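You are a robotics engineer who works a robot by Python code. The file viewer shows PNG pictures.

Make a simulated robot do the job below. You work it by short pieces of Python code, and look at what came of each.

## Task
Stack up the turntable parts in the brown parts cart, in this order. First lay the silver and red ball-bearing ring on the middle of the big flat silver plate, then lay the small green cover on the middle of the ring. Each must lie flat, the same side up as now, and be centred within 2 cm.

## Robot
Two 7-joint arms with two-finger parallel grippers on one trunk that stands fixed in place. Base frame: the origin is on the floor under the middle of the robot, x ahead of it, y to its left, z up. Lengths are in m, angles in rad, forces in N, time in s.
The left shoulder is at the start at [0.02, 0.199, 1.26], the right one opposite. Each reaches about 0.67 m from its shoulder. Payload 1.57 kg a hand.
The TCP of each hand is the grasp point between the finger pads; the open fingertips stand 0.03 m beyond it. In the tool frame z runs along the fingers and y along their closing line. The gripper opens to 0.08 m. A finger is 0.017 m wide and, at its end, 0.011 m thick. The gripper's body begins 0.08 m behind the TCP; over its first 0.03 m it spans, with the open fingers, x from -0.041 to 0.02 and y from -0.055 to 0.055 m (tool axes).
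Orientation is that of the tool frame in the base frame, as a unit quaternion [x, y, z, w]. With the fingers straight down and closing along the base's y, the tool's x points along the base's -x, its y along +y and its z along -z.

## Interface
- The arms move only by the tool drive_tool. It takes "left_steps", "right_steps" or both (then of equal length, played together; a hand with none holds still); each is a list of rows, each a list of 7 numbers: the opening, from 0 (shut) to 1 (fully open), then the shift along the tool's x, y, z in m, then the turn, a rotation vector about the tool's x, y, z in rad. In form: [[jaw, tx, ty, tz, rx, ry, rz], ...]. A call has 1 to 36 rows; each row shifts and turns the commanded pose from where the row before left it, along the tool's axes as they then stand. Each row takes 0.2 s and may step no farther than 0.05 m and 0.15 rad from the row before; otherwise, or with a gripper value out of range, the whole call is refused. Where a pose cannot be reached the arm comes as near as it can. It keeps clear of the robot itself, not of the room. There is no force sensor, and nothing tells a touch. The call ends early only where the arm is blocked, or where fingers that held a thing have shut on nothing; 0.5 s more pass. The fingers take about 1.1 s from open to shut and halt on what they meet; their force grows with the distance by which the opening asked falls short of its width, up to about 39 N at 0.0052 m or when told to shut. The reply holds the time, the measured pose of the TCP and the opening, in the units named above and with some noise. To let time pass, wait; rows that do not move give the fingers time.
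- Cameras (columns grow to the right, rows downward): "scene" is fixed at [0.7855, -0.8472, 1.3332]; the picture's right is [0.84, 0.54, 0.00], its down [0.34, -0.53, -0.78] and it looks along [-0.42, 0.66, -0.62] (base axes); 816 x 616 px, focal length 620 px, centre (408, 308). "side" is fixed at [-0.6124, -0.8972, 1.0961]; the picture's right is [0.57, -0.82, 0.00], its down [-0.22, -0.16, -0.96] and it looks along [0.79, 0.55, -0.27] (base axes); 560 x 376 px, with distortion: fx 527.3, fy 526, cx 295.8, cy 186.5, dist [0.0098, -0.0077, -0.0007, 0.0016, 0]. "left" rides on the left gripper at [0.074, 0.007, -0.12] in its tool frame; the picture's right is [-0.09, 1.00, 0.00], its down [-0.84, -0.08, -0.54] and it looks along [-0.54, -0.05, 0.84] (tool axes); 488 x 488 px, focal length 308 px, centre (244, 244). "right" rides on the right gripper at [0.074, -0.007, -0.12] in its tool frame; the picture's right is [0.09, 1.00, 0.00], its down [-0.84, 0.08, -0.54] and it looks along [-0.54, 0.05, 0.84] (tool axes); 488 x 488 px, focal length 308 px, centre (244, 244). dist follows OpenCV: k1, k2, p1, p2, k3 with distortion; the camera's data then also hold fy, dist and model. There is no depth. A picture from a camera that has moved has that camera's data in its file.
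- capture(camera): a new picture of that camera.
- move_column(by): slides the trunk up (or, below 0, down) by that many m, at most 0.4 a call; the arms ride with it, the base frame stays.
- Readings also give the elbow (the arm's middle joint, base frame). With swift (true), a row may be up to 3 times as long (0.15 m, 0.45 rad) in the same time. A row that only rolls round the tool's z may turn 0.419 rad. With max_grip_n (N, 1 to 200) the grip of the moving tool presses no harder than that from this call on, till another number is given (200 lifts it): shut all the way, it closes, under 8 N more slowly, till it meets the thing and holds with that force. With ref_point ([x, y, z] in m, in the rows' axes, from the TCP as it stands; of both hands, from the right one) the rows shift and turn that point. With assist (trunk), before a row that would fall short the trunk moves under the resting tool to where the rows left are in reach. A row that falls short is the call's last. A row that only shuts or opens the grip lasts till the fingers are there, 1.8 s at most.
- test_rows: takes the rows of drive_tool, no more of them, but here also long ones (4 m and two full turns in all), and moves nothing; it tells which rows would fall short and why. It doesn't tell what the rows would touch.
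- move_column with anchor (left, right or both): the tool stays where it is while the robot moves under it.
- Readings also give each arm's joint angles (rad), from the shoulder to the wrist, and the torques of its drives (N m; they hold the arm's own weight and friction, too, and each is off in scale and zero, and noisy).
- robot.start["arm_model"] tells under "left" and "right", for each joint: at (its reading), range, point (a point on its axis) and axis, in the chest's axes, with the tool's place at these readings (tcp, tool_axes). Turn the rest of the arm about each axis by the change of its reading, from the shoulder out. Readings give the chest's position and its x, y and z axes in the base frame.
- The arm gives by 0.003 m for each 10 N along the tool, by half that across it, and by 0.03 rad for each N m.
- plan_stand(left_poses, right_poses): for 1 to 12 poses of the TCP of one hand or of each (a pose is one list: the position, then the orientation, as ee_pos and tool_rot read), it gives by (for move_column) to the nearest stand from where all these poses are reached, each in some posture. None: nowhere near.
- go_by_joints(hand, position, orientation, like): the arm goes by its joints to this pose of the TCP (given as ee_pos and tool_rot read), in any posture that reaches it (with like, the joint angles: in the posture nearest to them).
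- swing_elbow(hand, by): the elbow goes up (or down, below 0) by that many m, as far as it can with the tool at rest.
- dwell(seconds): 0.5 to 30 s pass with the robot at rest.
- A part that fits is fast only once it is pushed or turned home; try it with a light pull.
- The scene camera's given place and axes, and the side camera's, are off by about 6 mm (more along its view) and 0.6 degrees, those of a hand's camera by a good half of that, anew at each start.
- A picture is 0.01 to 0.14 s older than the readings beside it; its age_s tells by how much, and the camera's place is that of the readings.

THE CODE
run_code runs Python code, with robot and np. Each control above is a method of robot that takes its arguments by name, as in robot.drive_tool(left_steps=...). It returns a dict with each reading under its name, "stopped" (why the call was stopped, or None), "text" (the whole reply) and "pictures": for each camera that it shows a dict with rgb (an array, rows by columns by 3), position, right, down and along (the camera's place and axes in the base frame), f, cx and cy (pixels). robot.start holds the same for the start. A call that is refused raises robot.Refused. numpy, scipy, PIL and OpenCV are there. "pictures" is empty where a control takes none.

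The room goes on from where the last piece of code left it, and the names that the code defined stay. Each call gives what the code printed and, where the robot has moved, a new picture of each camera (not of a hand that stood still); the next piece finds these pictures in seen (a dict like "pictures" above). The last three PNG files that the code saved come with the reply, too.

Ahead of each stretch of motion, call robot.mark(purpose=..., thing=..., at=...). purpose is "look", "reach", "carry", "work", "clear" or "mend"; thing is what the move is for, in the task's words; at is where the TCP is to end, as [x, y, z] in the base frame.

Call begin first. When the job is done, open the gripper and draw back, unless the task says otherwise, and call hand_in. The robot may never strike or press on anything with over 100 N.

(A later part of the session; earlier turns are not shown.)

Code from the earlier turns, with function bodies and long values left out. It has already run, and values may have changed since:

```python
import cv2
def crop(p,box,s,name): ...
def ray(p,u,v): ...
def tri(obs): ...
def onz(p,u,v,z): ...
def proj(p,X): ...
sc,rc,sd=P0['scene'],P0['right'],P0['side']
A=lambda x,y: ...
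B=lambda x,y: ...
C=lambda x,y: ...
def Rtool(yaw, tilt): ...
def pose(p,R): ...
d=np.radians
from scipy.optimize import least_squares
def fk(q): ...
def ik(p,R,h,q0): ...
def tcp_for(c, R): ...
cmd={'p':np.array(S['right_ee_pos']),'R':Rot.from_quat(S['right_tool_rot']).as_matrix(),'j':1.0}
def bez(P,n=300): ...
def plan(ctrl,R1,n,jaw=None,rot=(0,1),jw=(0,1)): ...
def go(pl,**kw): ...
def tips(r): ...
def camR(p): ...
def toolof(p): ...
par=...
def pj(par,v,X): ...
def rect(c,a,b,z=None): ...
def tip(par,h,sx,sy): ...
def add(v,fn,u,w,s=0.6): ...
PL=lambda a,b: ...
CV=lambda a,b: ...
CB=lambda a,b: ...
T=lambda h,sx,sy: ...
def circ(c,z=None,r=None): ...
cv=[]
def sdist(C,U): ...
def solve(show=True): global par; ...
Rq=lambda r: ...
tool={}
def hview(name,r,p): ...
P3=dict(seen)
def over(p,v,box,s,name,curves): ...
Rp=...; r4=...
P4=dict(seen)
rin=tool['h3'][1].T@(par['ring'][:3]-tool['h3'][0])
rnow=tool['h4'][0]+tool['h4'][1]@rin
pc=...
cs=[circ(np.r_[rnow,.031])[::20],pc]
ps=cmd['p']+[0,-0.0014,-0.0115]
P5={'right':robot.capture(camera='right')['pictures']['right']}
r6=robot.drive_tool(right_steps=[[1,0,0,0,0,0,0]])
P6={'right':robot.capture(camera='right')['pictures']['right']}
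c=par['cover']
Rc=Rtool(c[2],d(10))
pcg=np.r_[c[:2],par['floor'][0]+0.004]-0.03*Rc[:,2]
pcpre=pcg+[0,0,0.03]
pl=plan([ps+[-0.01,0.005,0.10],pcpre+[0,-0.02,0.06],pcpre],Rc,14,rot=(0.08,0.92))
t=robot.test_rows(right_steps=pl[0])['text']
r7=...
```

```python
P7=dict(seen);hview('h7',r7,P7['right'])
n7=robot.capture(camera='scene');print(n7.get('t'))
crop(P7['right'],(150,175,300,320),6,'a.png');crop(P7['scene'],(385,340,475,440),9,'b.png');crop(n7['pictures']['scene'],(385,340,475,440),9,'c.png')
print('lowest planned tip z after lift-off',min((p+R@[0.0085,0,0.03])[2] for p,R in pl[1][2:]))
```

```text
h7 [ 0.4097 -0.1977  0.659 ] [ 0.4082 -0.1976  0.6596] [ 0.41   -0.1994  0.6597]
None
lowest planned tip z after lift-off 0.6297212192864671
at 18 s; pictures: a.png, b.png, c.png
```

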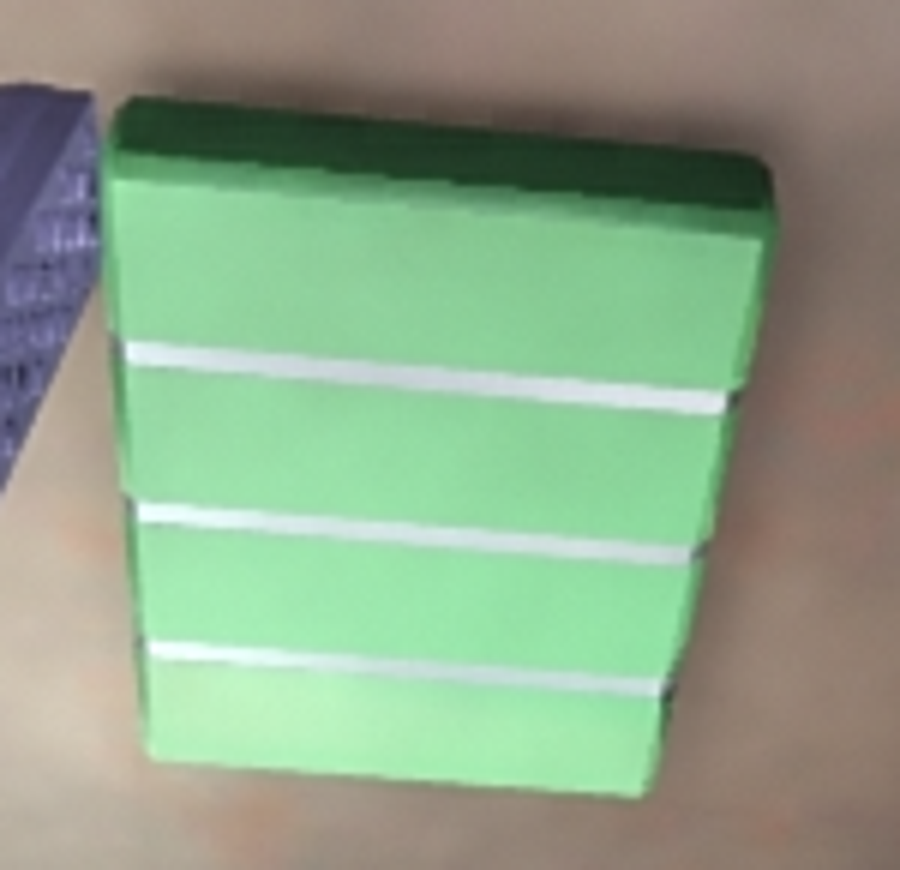

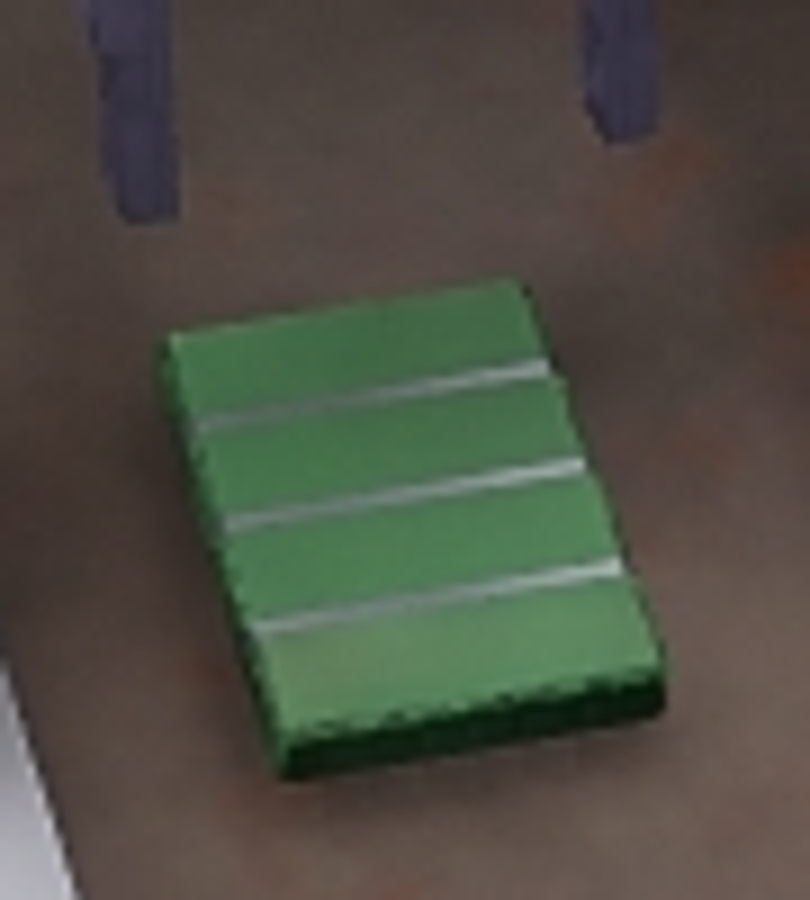

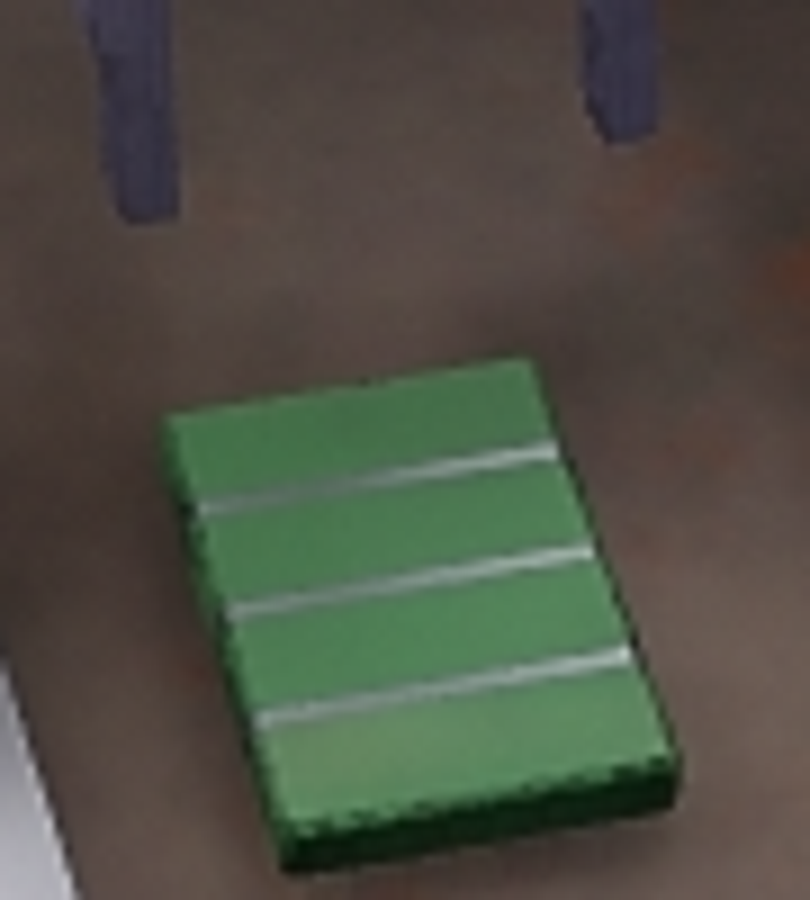

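```python
def green(p):
    a=np.asarray(p['rgb']).astype(int);m=((a[...,1]>a[...,0]+25)&(a[...,1]>a[...,2]+25)).astype(np.uint8)
    n,l,st,ce=cv2.connectedComponentsWithStats(m);i=1+np.argmax(st[1:,4]);return ce[i],st[i,4]
print(green(sc),green(P7['scene']),green(n7['pictures']['scene']))
print(green(robot.capture(camera='scene')['pictures']['scene']))
r8=robot.dwell(seconds=0.5);print(r8['t'])
P8={k:robot.capture(camera=k)['pictures'][k] for k in ('scene','right','side')}
print(green(P8['scene']))
crop(P8['right'],(150,195,300,340),6,'a.png');crop(P8['scene'],(385,360,475,460),9,'b.png')
```

```text
(array([433.0487, 382.837 ]), np.int32(411)) (array([435.2098, 412.9898]), np.int32(491)) (array([435.653 , 423.2183]), np.int32(513))
(array([435.7239, 423.2162]), np.int32(518))
18.1
(array([435.7083, 423.2015]), np.int32(521))
at 18 s; pictures: scene, side, a.png, b.png
```

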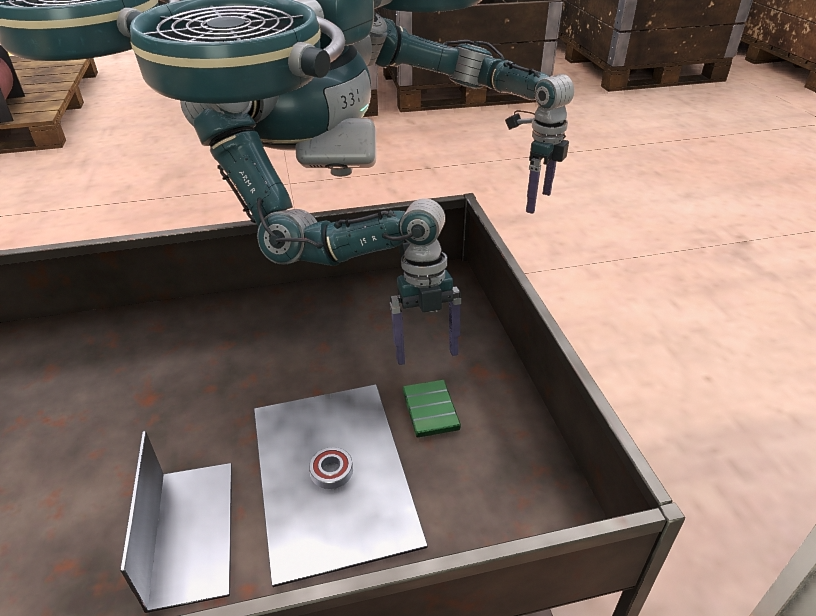

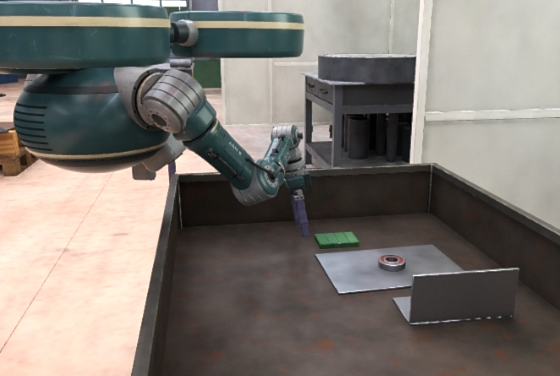

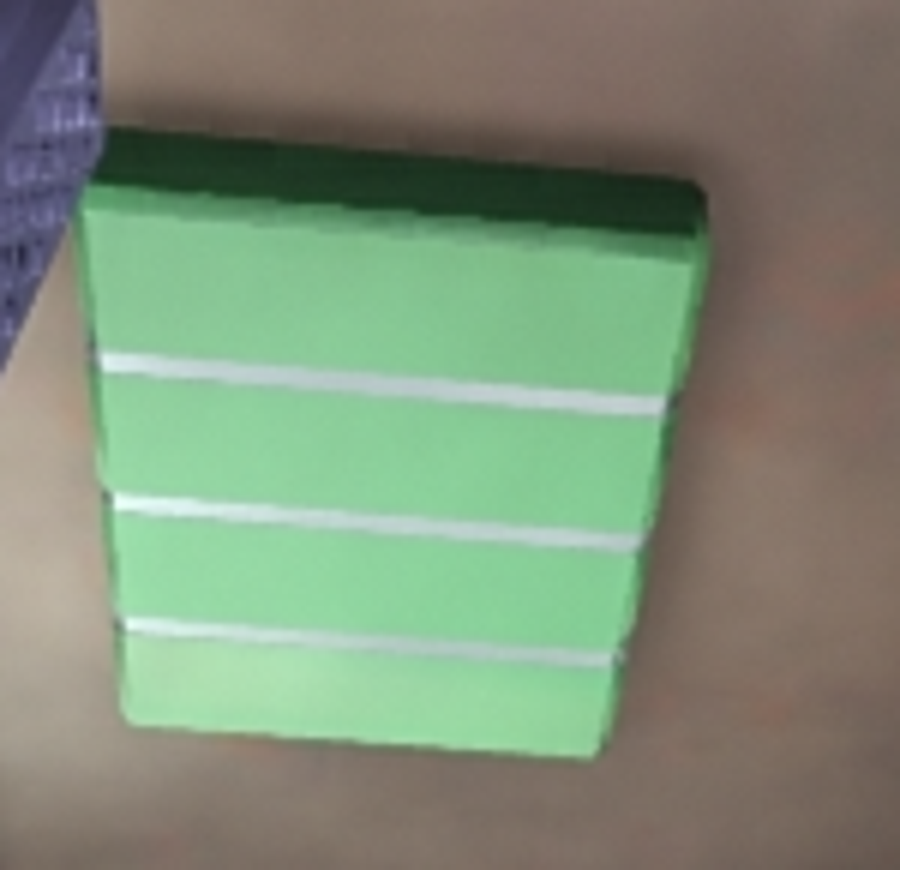

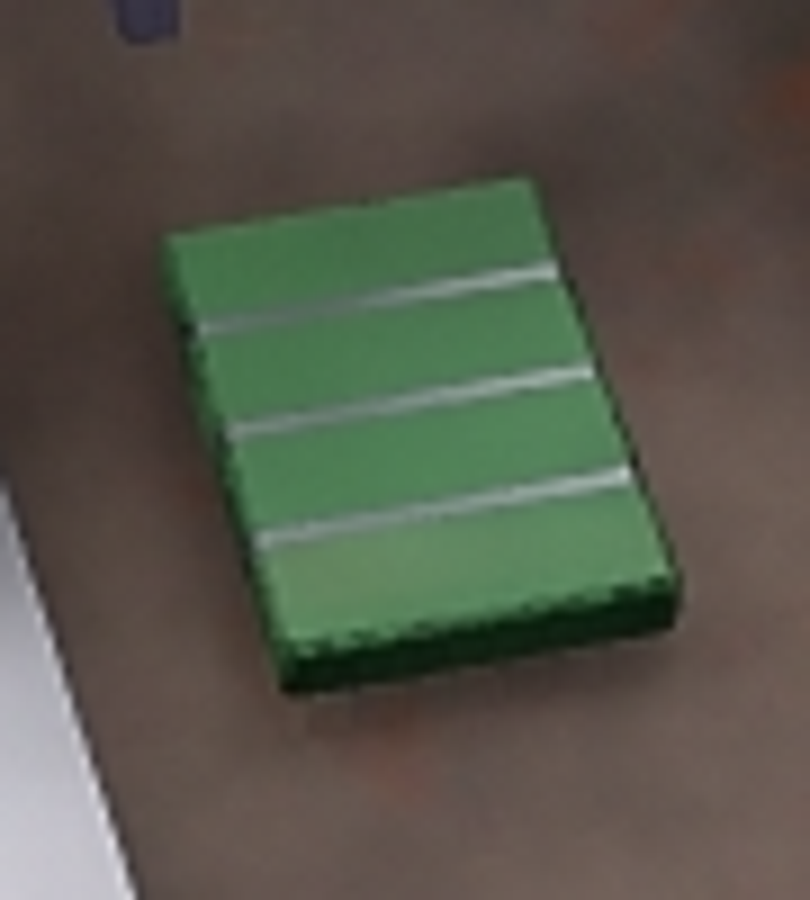

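```python
hview('h8',r8,P8['right'])
par['cov2']=np.array([.455,-.27,c[2],.05,.066,.609])
ST=lambda a,b:(lambda P:rect(P['cov2'],a,b))
for k,(x,y) in {(-1,-1):(101,361),(-1,1):(665,406),(0,-1):(113,501),(0,1):(640,542),(1,-1):(124,623),(1,1):(614,659)}.items(): add('h8',ST(*k),150+x/6,195+y/6,.6)
for k,(x,y) in {(-1,-1):(198,331),(-1,1):(556,270),(0,-1):(228,433),(0,1):(592,371),(1,-1):(256,541),(1,1):(630,475)}.items(): add('sc',ST(*k),385+x/9,360+y/9,.4)
add('h8',PL(-1,1),96.5,185.5,1.)
solve()
def locate(v,uv,z):
    s=least_squares(lambda x:pj(par,v,np.r_[x,z])[0]-uv,[.42,-.35]);return s.x
for uv in [(80,200),(708,245),(122,725),(600,760)]: print(locate('h8',np.array(uv)/6+[150,195],par['cov2'][5]-0.001))
crop(P8['scene'],(295,430,370,505),10,'a.png')
c2=par['cov2'];u=np.array([-np.sin(par['plate'][2]),np.cos(par['plate'][2])]);print('cover centre to plate edge',(c2[:2]-par['plate'][:2])@u-0.1)
for t in (8,10,12,14):
    R=Rtool(c2[2],d(t))
    for cc in (np.r_[c2[:2],0.601],[0.3987,-0.4507,0.622]): print(t,ik(cc-0.03*R[:,2],R,0.9885,np.array(r8['right_joint angles'])))
```

```text
h8 [ 0.4097 -0.1977  0.659 ] [ 0.4082 -0.1975  0.6596] [ 0.4099 -0.1993  0.6597]
sc [-0.004  -0.0019 -0.0155 -0.0037  0.0053  0.0123] +- [0.0024 0.0026 0.0029 0.0028 0.0027 0.0023]
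sd [ 0.0002 -0.0016 -0.0032 -0.0016  0.0016 -0.0003] +- [0.0037 0.0039 0.0054 0.003  0.0029 0.0037]
he [-0.0003 -0.      0.0026  0.0081  0.0019  0.0026] +- [0.0005 0.0008 0.0011 0.003  0.0027 0.0025]
h0 [-0.0001  0.0001  0.0002 -0.0007  0.0003 -0.0001] +- 
h1 [-0.     -0.      0.0001 -0.     -0.0003 -0.0002] +- 
h2 [ 0.0006  0.0003 -0.0002  0.0004  0.0012  0.0005] +- 
ring [ 0.555  -0.3142  0.6108  0.0309] +- [0.0008 0.0006 0.001  0.0002]
floor [0.5968] +- [0.001]
plate [ 0.3987 -0.4502 -0.7513  0.2997  0.1995  0.6011] +- [0.0008 0.0009 0.0024 0.0011 0.0007 0.0011]
cover [ 0.4133 -0.2011 -0.7812  0.0981  0.069   0.6083] +- [0.0008 0.0008 0.0059 0.0007 0.0007 0.0012]
fing [0.0084 0.0411 0.0299] +- [0.0003 0.0003 0.0009]
fc [ 0.8113 -0.3781] +- [0.0033 0.0017]
h3 [ 0.0006 -0.0004  0.0001  0.0013  0.0009  0.0004] +- 
h4 [-0.0001 -0.0001 -0.0001  0.0003 -0.0004  0.0001] +- 
h7 [-0. -0.  0. -0. -0. -0.] +- 
h8 [-0.0007  0.0005  0.0001 -0.0006 -0.0012 -0.0002] +- 
cov2 [ 0.4604 -0.2734 -0.7962  0.0499  0.0665  0.6096] +- [0.0007 0.0007 0.0057 0.0006 0.0004 0.0011]
rms 0.5272546196874103 max 1.7464067304105888 42
[ 0.4022 -0.2628]
[ 0.4502 -0.2136]
[ 0.4706 -0.3341]
[ 0.5205 -0.2856]
cover centre to plate edge 0.07133971641193038
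8 (array([ 0.8798,  0.2607, -0.371 ,  0.7712,  0.3419, -1.4966,  0.8587]), np.float64(2.0235214395579396e-05))
8 (array([ 0.7541,  0.6677, -0.1724,  0.8415,  0.5342, -1.5104,  0.4781]), np.float64(1.6909524771188218e-05))
10 (array([ 0.8376,  0.2702, -0.3816,  0.855 ,  0.3231, -1.5077,  0.8934]), np.float64(1.5120869903734913e-05))
10 (array([ 0.6909,  0.6784, -0.1584,  0.9386,  0.5329, -1.5105,  0.5186]), np.float64(1.2533659330548193e-05))
12 (array([ 0.8007,  0.2778, -0.393 ,  0.9263,  0.3023, -1.5138,  0.9256]), np.float64(1.17399434480705e-05))
12 (array([ 0.6344,  0.6869, -0.1464,  1.0225,  0.5274, -1.505 ,  0.5557]), np.float64(9.891296727227491e-06))
14 (array([ 0.7677,  0.2843, -0.4052,  0.9884,  0.2795, -1.5163,  0.9562]), np.float64(9.316386876176782e-06))
14 (array([ 0.5829,  0.6939, -0.1362,  1.0968,  0.5183, -1.4955,  0.5907]), np.float64(8.285980816995734e-06))
at 18 s; pictures: a.png
```

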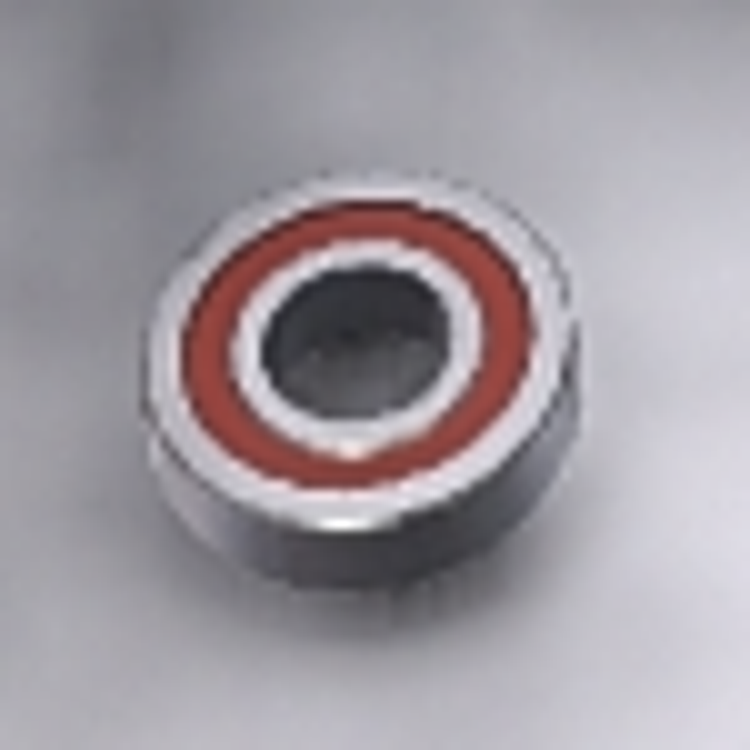

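```python
print('ring on plate',locate('sc',np.array([295+35.9,430+34.4]),0.6165))
Rc=Rtool(c2[2]+0.003,d(11));hc=np.array([np.cos(c2[2]),np.sin(c2[2]),0])
pcg=np.r_[c2[:2],par['floor'][0]+0.0048]-0.03*Rc[:,2]+0.001*hc
pl=plan([pcg+[0,0,0.035]-0.02*hc,pcg+[0,0,0.028],pcg],Rc,9,rot=(0,0.7))
for p,R in pl[1]: q_=p+R@[0.0085,0,0.03];print(q_[2].round(4),((q_-np.r_[c2[:2],0])@Rc[:,1]).round(4))
t=robot.test_rows(right_steps=pl[0])['text'];print(t)
g=green(robot.capture(camera='scene')['pictures']['scene'])[0]
if t.startswith('every') and np.linalg.norm(g-green(P8['scene'])[0])<1:
    robot.mark(purpose='reach',thing='small green cover',at=[float(x) for x in pcg])
    r9=go(pl)
```

```text
ring on plate [ 0.3998 -0.4519]
max step 0.0173 0.005
0.63 0.0156
0.6306 0.0133
0.6312 0.0101
0.6312 0.0066
0.6294 0.0033
0.6236 0.001
0.6129 0.0001
0.6036 -0.0
0.6 -0.0
every row is in reach
t: 20.4
left_ee_pos: [0.3972, 0.2955, 0.7095]
left_tool_rot: [0.0, 1.0, 0.0, 0.0]
left_width: 0.0799
left_joint angles: [1.075, 0.822, -1.042, 1.323, 1.213, -1.628, 0.401]
left_joint torques: [9.44, 1.37, 3.43, 0.58, -0.16, 0.01, 0.01]
left_elbow: [0.1849, 0.3564, 0.9179]
right_ee_pos: [0.4576, -0.2699, 0.6309]
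right_tool_rot: [0.383, 0.919, -0.036, 0.09]
right_width: 0.0795
right_joint angles: [0.82, 0.269, -0.377, 0.881, 0.305, -1.504, 0.899]
right_joint torques: [8.76, 1.12, 0.7, 3.69, -0.2, 0.11, 0.04]
right_elbow: [0.206, -0.2535, 0.8496]
right joints allow a turn about the tool's z of: [2.443, -4.189]
trunk travel left (down, up): [-0.365, 0.875]
chest position: [0.0007, -0.0001, 0.9885]
chest axes: [[1.0, 0.0, 0.0], [0.0, 1.0, 0.0], [0.0, 0.0, 1.0]]
stopped None pos err [ 0.0005  0.0001 -0.0002] rot err [ 0.0005 -0.0034  0.0038]
at 20 s; pictures: scene, right, side
```

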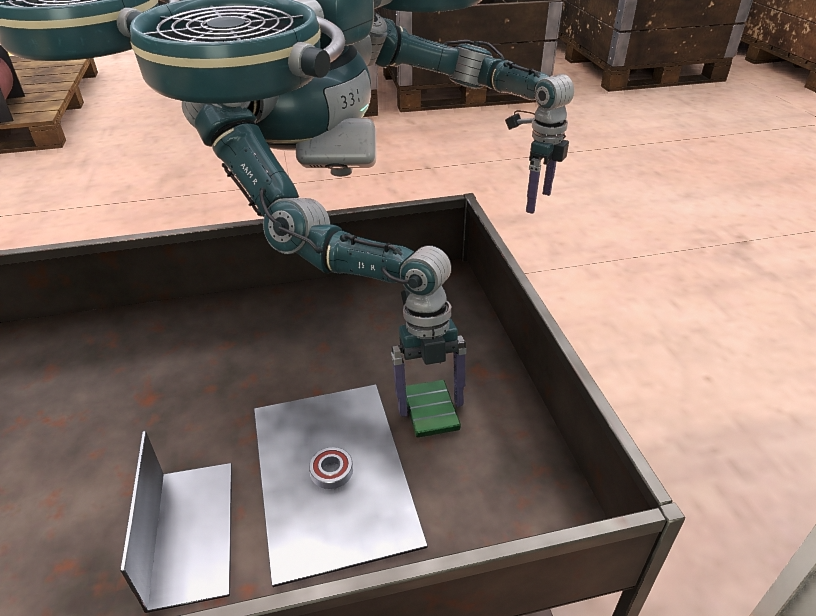

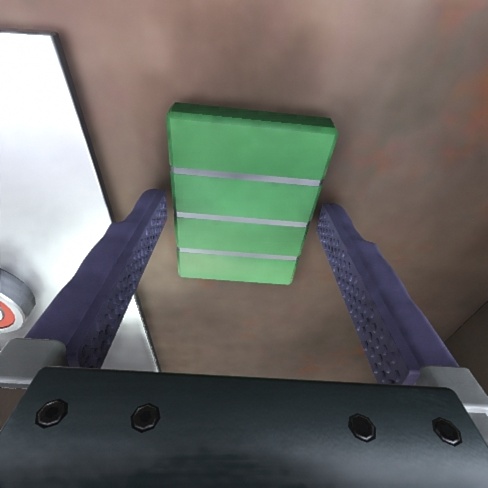

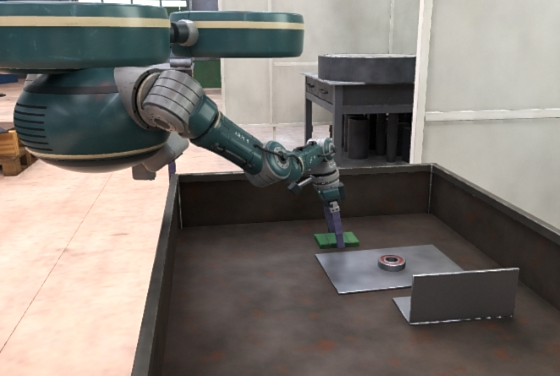

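```python
P9=dict(seen);hview('h9',r9,P9['right'])
rcl2=robot.drive_tool(right_steps=[[0,0,0,0,0,0,0]],max_grip_n=25);cmd['j']=0.0;print(rcl2['right_width'],rcl2['stopped'],rcl2['right_ee_pos'])
Pcl2=robot.capture(camera='right')['pictures']['right'];crop(Pcl2,(130,80,370,310),4,'a.png')
if 0.064<rcl2['right_width']<0.074:
    pr=np.array([0.3992,-0.4513])
    pk=pcg+np.r_[pr-c2[:2],0.0205]
    pl=plan([pcg+[0,0,0.07],pk+[0,0,0.06],pk+[0,0,0.012]],Rc,13);t=robot.test_rows(right_steps=pl[0])['text'];print(t)
    if t.startswith('every'):
        robot.mark(purpose='carry',thing='small green cover',at=[float(x) for x in pk])
        r10=go(pl)
```

```text
h9 [ 0.4579 -0.2697  0.6295] [ 0.4576 -0.2699  0.6309] [ 0.4584 -0.2704  0.6311]
0.0698 None [0.4573, -0.27, 0.6308]
max step 0.0262 0.0
every row is in reach
t: 25.7
left_ee_pos: [0.3965, 0.2968, 0.7102]
left_tool_rot: [0.0, 1.0, 0.0, 0.0]
left_width: 0.0799
left_joint angles: [1.073, 0.822, -1.044, 1.323, 1.213, -1.628, 0.401]
left_joint torques: [9.28, 1.64, 3.47, 0.69, -0.14, 0.01, -0.02]
left_elbow: [0.1849, 0.3564, 0.9179]
right_ee_pos: [0.3971, -0.4485, 0.6642]
right_tool_rot: [0.383, 0.919, -0.035, 0.089]
right_width: 0.0698
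right_joint angles: [0.693, 0.7, -0.171, 0.99, 0.548, -1.538, 0.536]
right_joint torques: [10.47, 6.86, 2.56, 4.58, -0.28, 0.31, -0.02]
right_elbow: [0.155, -0.3509, 0.8646]
right joints allow a turn about the tool's z of: [3.142, -3.665]
trunk travel left (down, up): [-0.365, 0.875]
chest position: [0.0002, 0.0005, 0.9886]
chest axes: [[1.0, 0.0, -0.0006], [0.0, 1.0, 0.0007], [0.0006, -0.0007, 1.0]]
stopped None pos err [ 0.0012 -0.0006  0.0006] rot err [ 0.0031 -0.0024  0.0039]
at 26 s; pictures: scene, right, side, a.png
```

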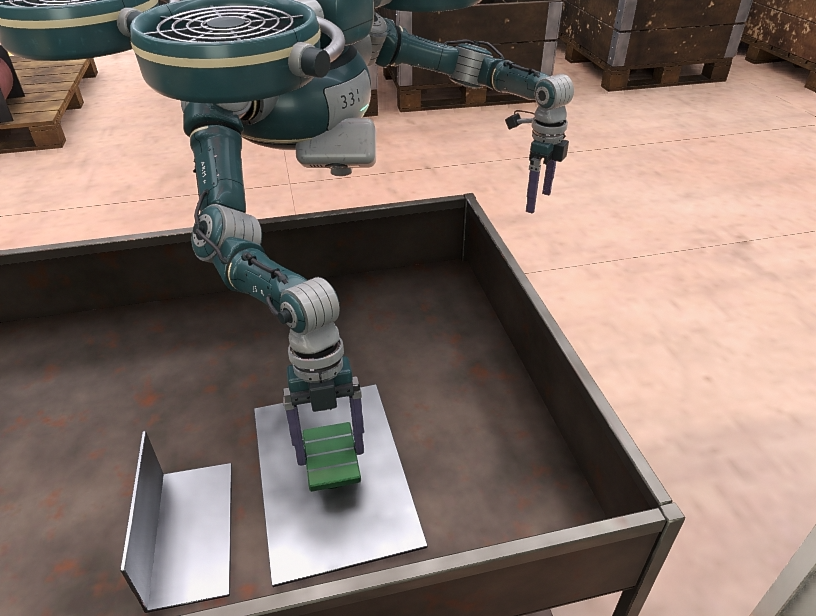

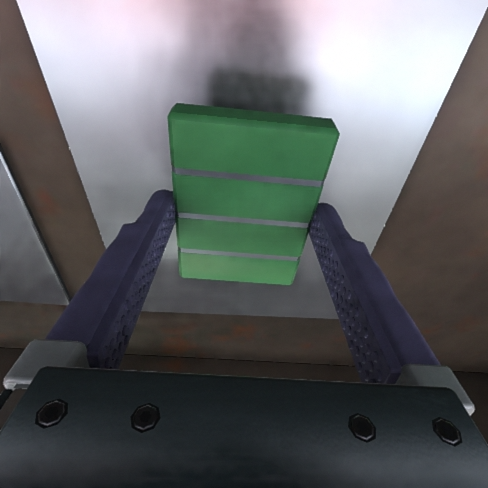

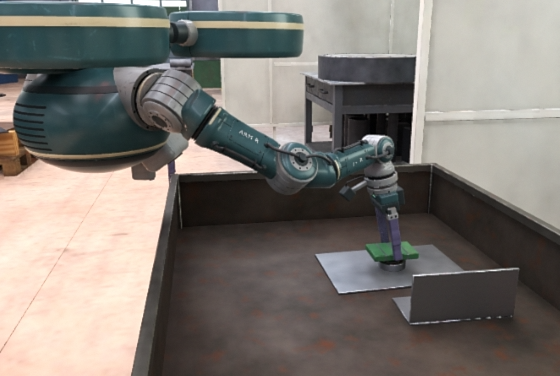

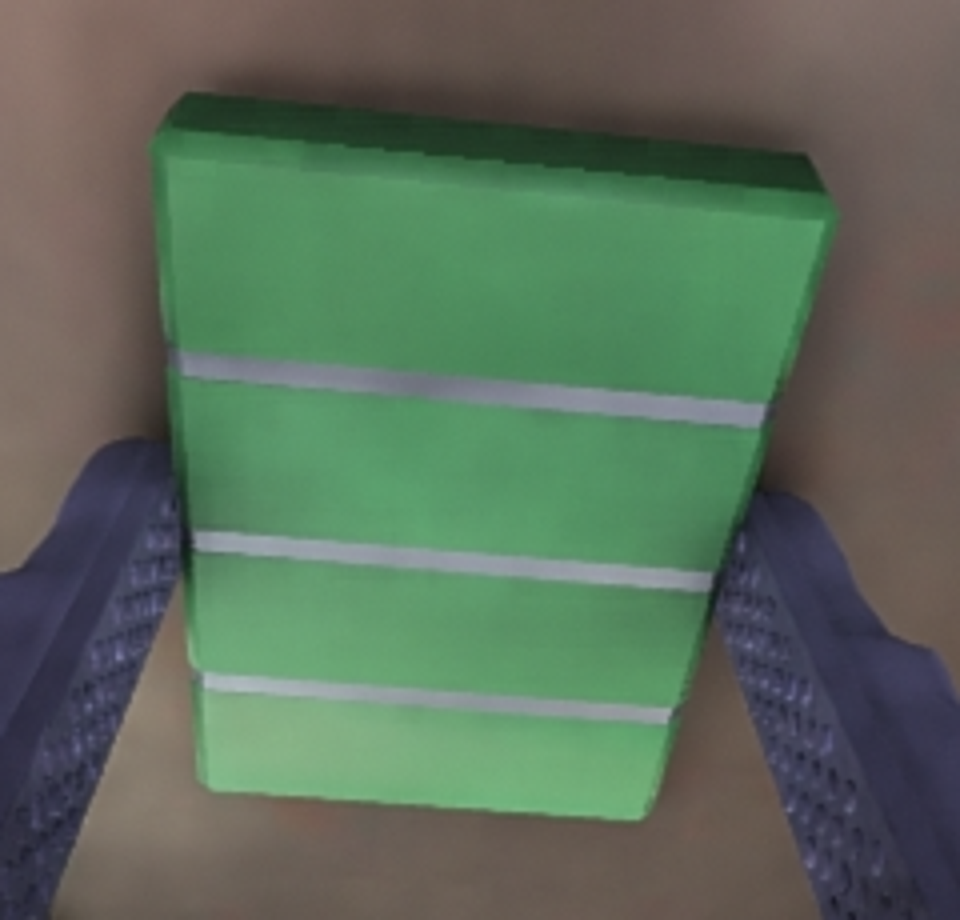

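```python
P10=dict(seen);hview('h10',r10,P10['right'])
# ring top height from the bore's rim in three views
obs=[('h3',np.array([(422,432),(690,447),(550,386),(560,493),(470,395),(645,403),(470,476),(645,484)])/5+[130,130]),
     ('h2',np.array([(452,335),(655,348),(550,287),(555,398)])/5+[130,105]),('sc',np.array([(505,612),(650,615),(577,555),(580,671)])/8+[400,370])]
s=least_squares(lambda x:np.concatenate([sdist(pj(par,v,circ(x)),U) for v,U in obs]),[.555,-.314,.612,.013],x_scale=.01);print('bore',s.x,'ring height',s.x[2]-par['floor'][0])
cin=tool['h9'][1].T@(np.r_[c2[:2],c2[5]]-tool['h9'][0]);cin[1]=0
cn=tool['h10'][0]+tool['h10'][1]@cin;print('cover top now',cn,'bottom',cn[2]-(c2[5]-par['floor'][0]))
cc=np.r_[cn[:2],c2[2],.1,.07,cn[2]]
cs=[np.array([rect(cc,a,b) for a in (-1,0,1) for b in (-1,0,1)]),circ(np.r_[pr,.6012,.031])[::40]]
over(P10['scene'],'sc',(285,405,385,510),8,'a.png',cs);over(P10['side'],'sd',(355,225,430,285),12,'b.png',cs)
```

```text
h10 [ 0.398  -0.4476  0.6646] [ 0.3971 -0.4485  0.6642] [ 0.398  -0.4485  0.6652]
bore [ 0.555  -0.3143  0.6117  0.0135] ring height 0.01490170499428256
cover top now [ 0.4006 -0.4511  0.6437] bottom 0.6310006454991357
at 26 s; pictures: a.png, b.png
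```

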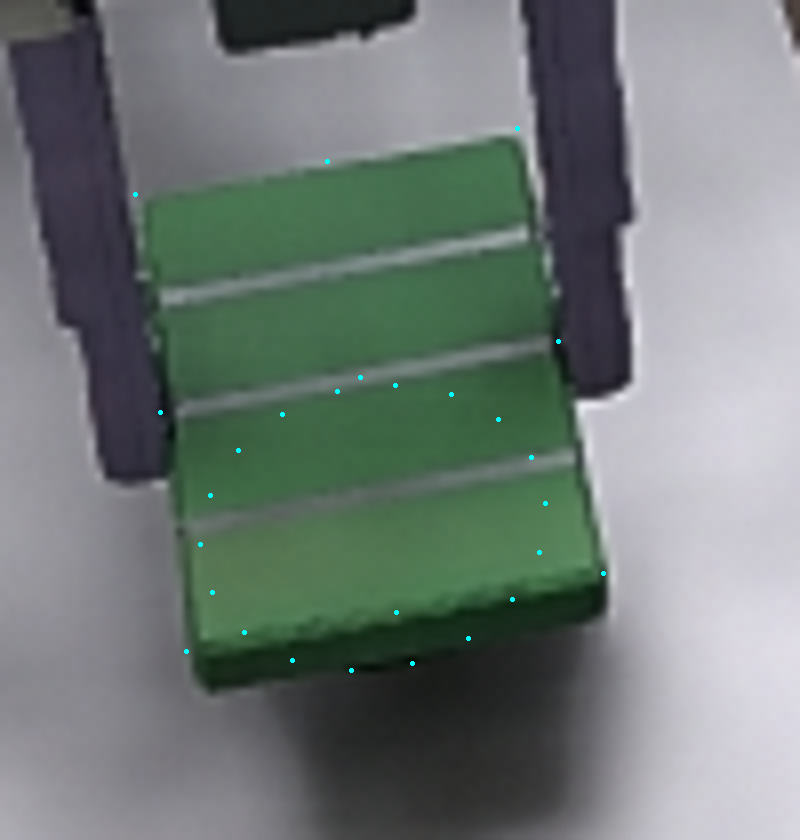

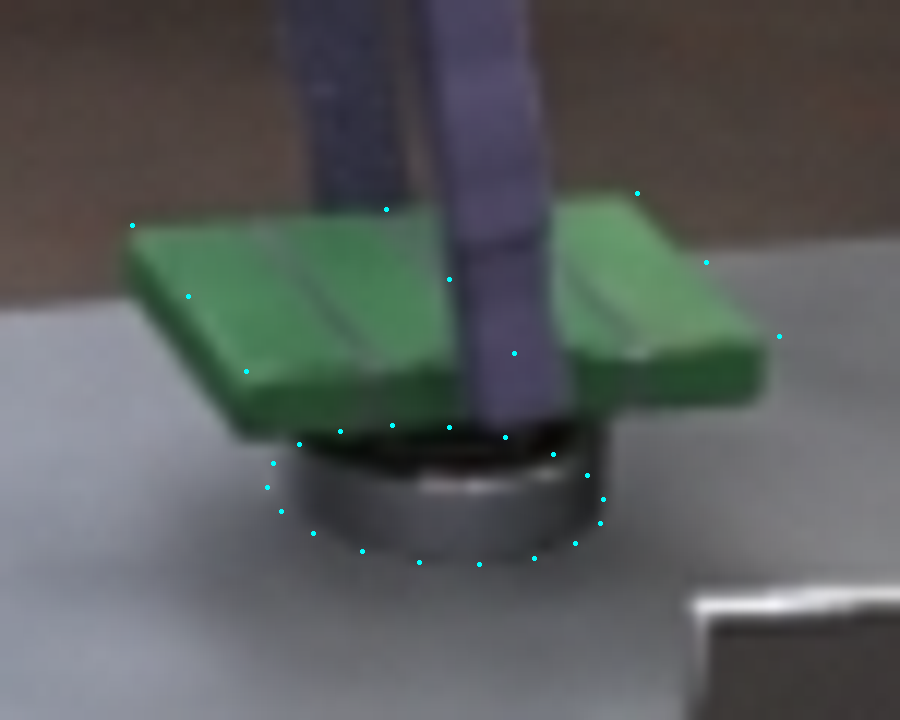

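```python
ps=cmd['p']+[-0.0008,-0.0004,-0.0135]
robot.mark(purpose='carry',thing='small green cover',at=[float(x) for x in ps])
r11=go(plan([ps],Rc,4))
crop(robot.capture(camera='side')['pictures']['side'],(355,225,430,285),12,'b.png')
```

```text
max step 0.0047 0.0
t: 26.8
left_ee_pos: [0.3967, 0.2965, 0.7103]
left_tool_rot: [0.0, 1.0, 0.0, 0.0]
left_width: 0.0799
left_joint angles: [1.073, 0.822, -1.044, 1.323, 1.213, -1.628, 0.401]
left_joint torques: [8.75, 1.47, 3.56, 0.65, -0.15, 0.11, -0.01]
left_elbow: [0.1849, 0.3564, 0.9179]
right_ee_pos: [0.3959, -0.4468, 0.6531]
right_tool_rot: [0.383, 0.919, -0.036, 0.088]
right_width: 0.0698
right_joint angles: [0.681, 0.688, -0.173, 0.956, 0.543, -1.496, 0.529]
right_joint torques: [7.84, 6.01, 2.19, 3.94, -0.14, 0.59, -0.01]
right_elbow: [0.1578, -0.3471, 0.8607]
right joints allow a turn about the tool's z of: [3.142, -3.665]
trunk travel left (down, up): [-0.365, 0.875]
chest position: [0.0003, 0.0003, 0.9888]
chest axes: [[1.0, 0.0, -0.0004], [0.0, 1.0, 0.0004], [0.0004, -0.0004, 1.0]]
stopped None pos err [0.0008 0.0015 0.003 ] rot err [0.002  0.0002 0.0036]
at 27 s; pictures: scene, right, side, b.png
```

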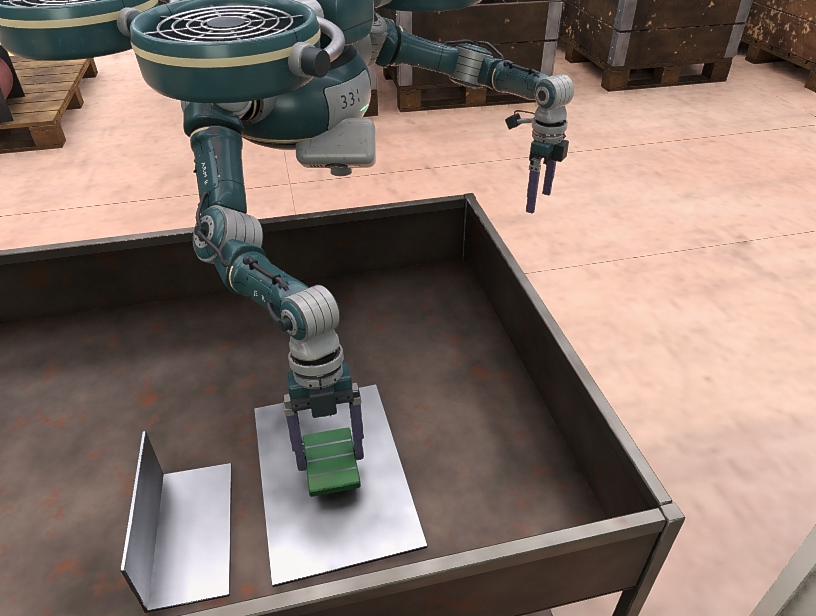

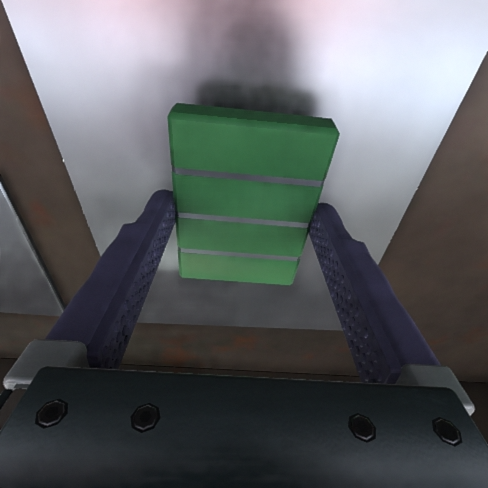

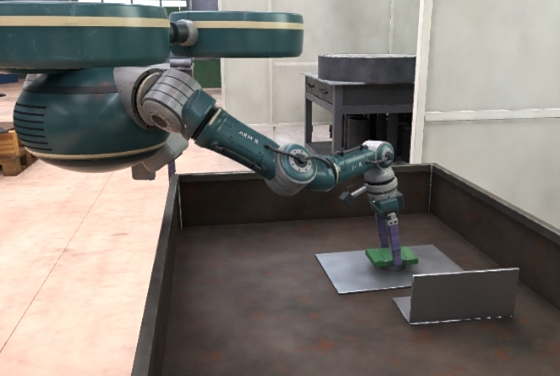

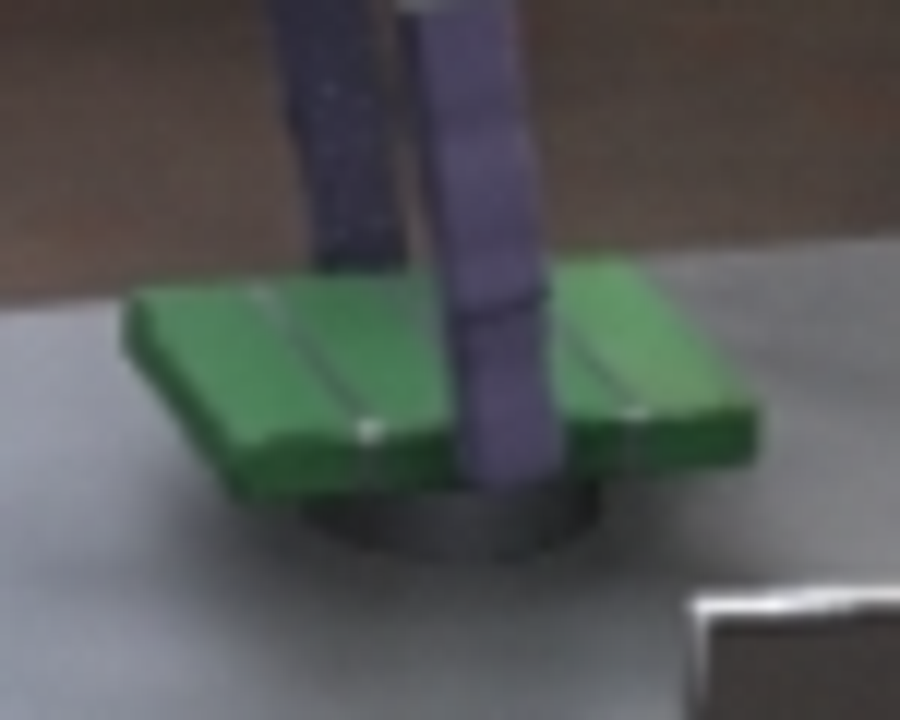

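```python
pe=ps+[0,0,0.12]-0.04*hc
robot.mark(purpose='clear',thing='small green cover',at=[float(x) for x in pe])
r12=robot.drive_tool(right_steps=[[1,0,0,0,0,0,0]]);cmd['j']=1.0;print(r12['right_width'],r12['right_ee_pos'],r12['stopped'])
crop(robot.capture(camera='right')['pictures']['right'],(130,80,370,310),3,'a.png')
pl=plan([ps+[0,0,0.07],pe],Rtool(c2[2]+0.003,d(20)),8,rot=(0.2,1));t=robot.test_rows(right_steps=pl[0])['text'];print(t)
if t.startswith('every') and r12['right_width']>0.078: r13=go(pl)
```

```text
0.0801 [0.3963, -0.4475, 0.6492] None
max step 0.0237 0.036
every row is in reach
t: 30.3
left_ee_pos: [0.3963, 0.2947, 0.7095]
left_tool_rot: [0.0, 1.0, 0.0, 0.0]
left_width: 0.0799
left_joint angles: [1.075, 0.822, -1.042, 1.323, 1.215, -1.628, 0.401]
left_joint torques: [9.22, 2.02, 3.35, 0.88, -0.12, 0.05, 0.01]
left_elbow: [0.1849, 0.3564, 0.9179]
right_ee_pos: [0.3664, -0.4189, 0.7707]
right_tool_rot: [0.379, 0.909, -0.065, 0.162]
right_width: 0.0801
right_joint angles: [0.506, 0.888, -0.077, 1.714, 0.674, -1.885, 0.85]
right_joint torques: [6.54, 5.76, 3.03, 2.01, -0.16, 0.09, -0.05]
right_elbow: [0.118, -0.3834, 0.8726]
right joints allow a turn about the tool's z of: [2.269, -4.189]
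trunk travel left (down, up): [-0.365, 0.875]
chest position: [0.0007, 0.0, 0.9884]
chest axes: [[1.0, 0.0, 0.0], [0.0, 1.0, 0.0001], [0.0, -0.0001, 1.0]]
stopped None pos err [-0.0007  0.0008  0.0006] rot err [ 0.002  -0.0045  0.004 ]
at 30 s; pictures: scene, right, side, a.png
```

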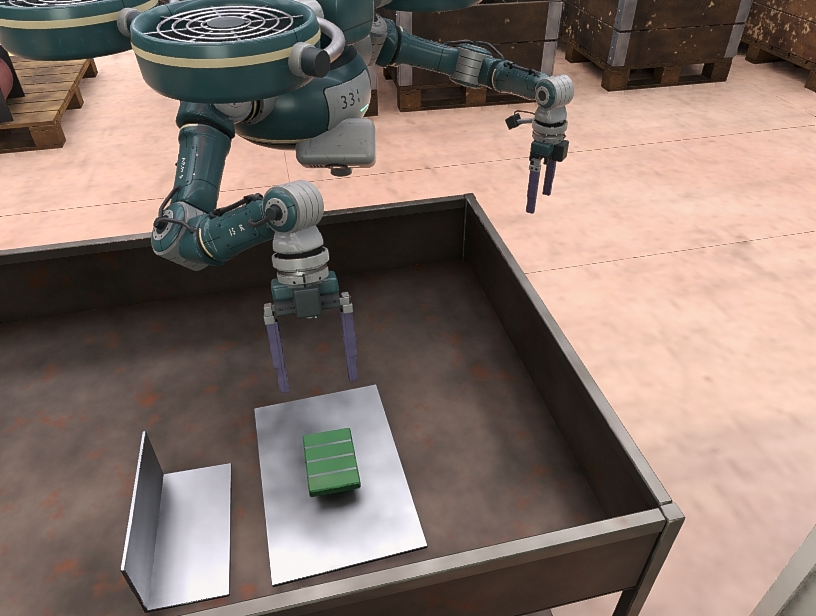

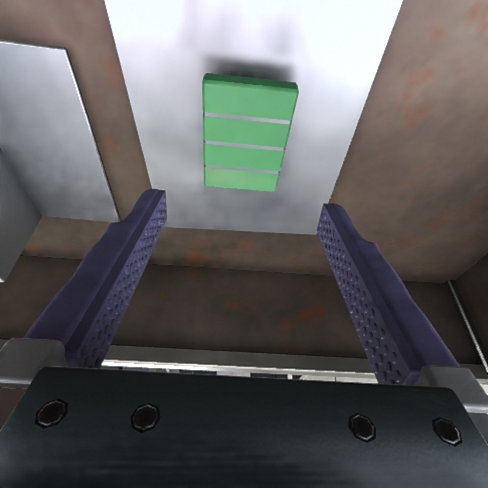

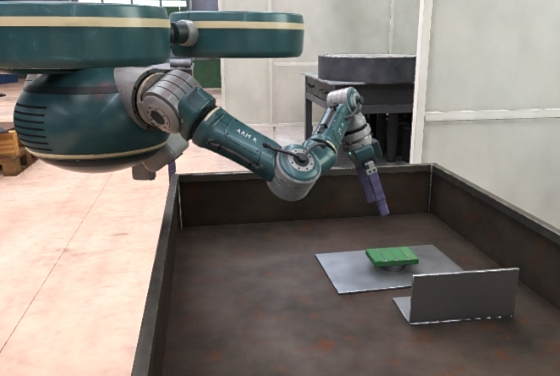

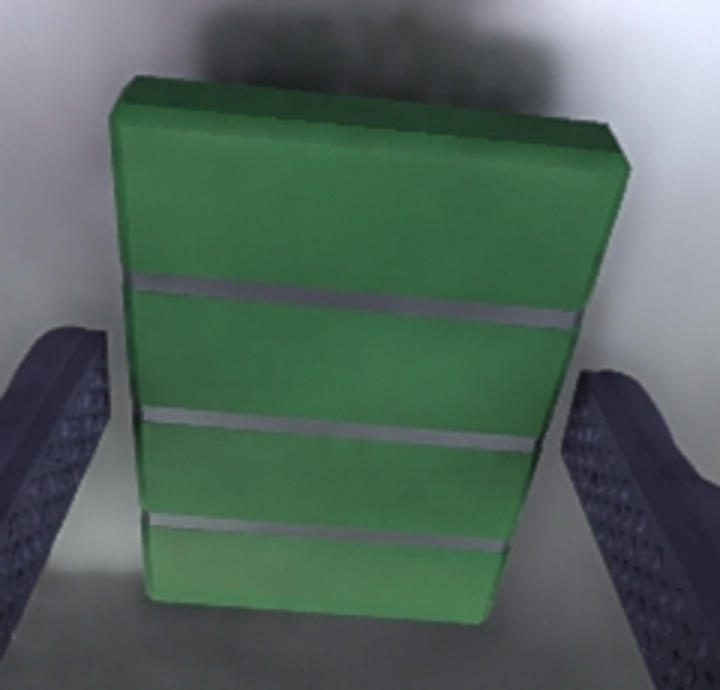

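```python
F={k:robot.capture(camera=k)['pictures'][k] for k in ('scene','right','side')};hview('h13',r13,F['right'])
print(green(seen['scene']),green(F['scene']))
cc=np.r_[par['plate'][:2],c2[2]+.005,.1,.07,0.6305]
cs=[np.array([rect(cc,a,b) for a in (-1,0,1) for b in (-1,0,1)]),np.array([rect(par['plate'],a,b) for a in (-1,1) for b in (-1,1)])]
over(F['scene'],'sc',(230,370,450,600),4,'a.png',cs);over(F['side'],'sd',(355,225,430,285),12,'b.png',cs+[circ(np.r_[par['plate'][:2],.6012,.031])[::40]]);over(F['right'],'h13',(170,50,330,210),5,'c.png',cs)
```

```text
h13 [ 0.3666 -0.4187  0.7691] [ 0.3664 -0.4189  0.7707] [ 0.3673 -0.4207  0.7717]
(array([333.2658, 480.5808]), np.int32(730)) (array([333.3452, 480.5699]), np.int32(730))
at 30 s; pictures: a.png, b.png, c.png
```

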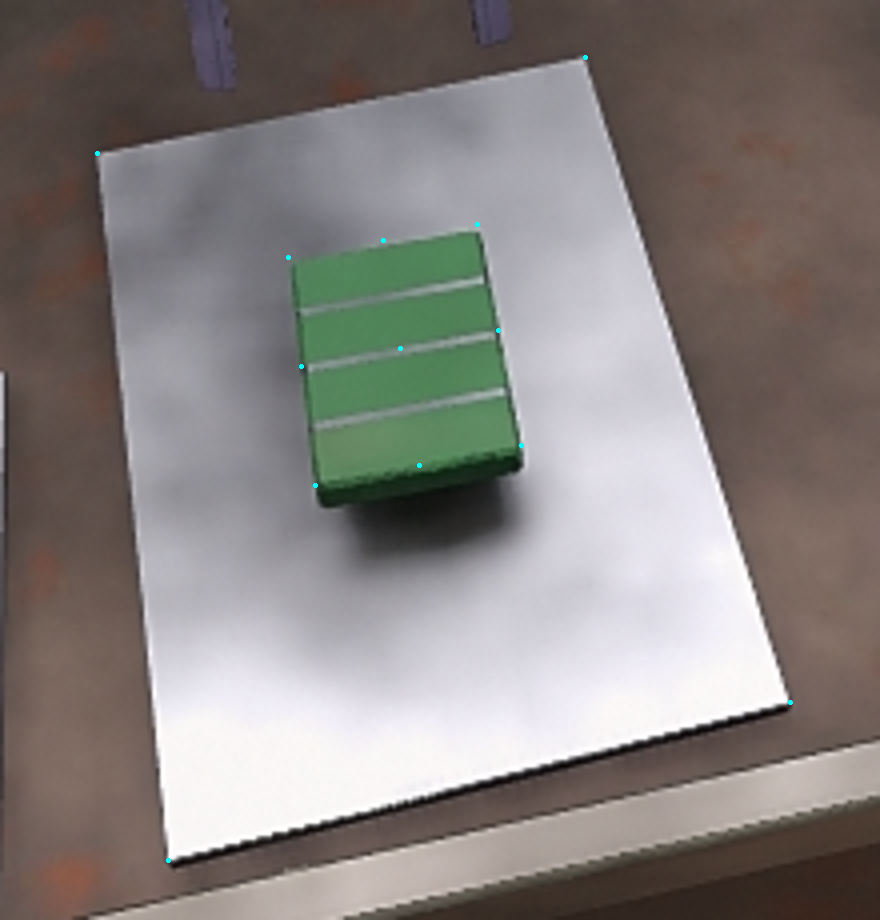

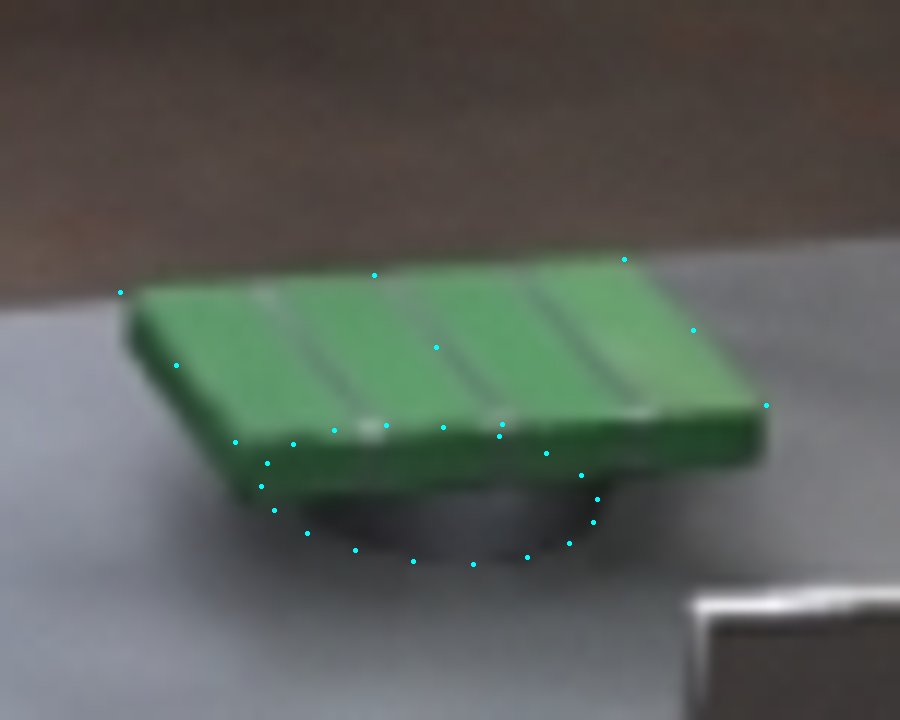

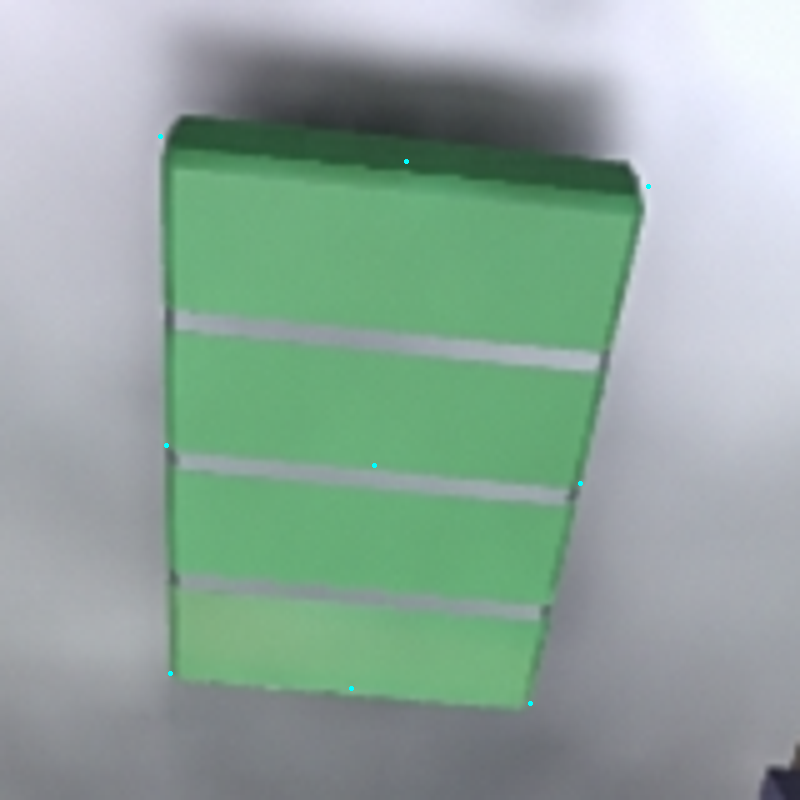

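Request:
hand_in()

```text
Handed in.
```

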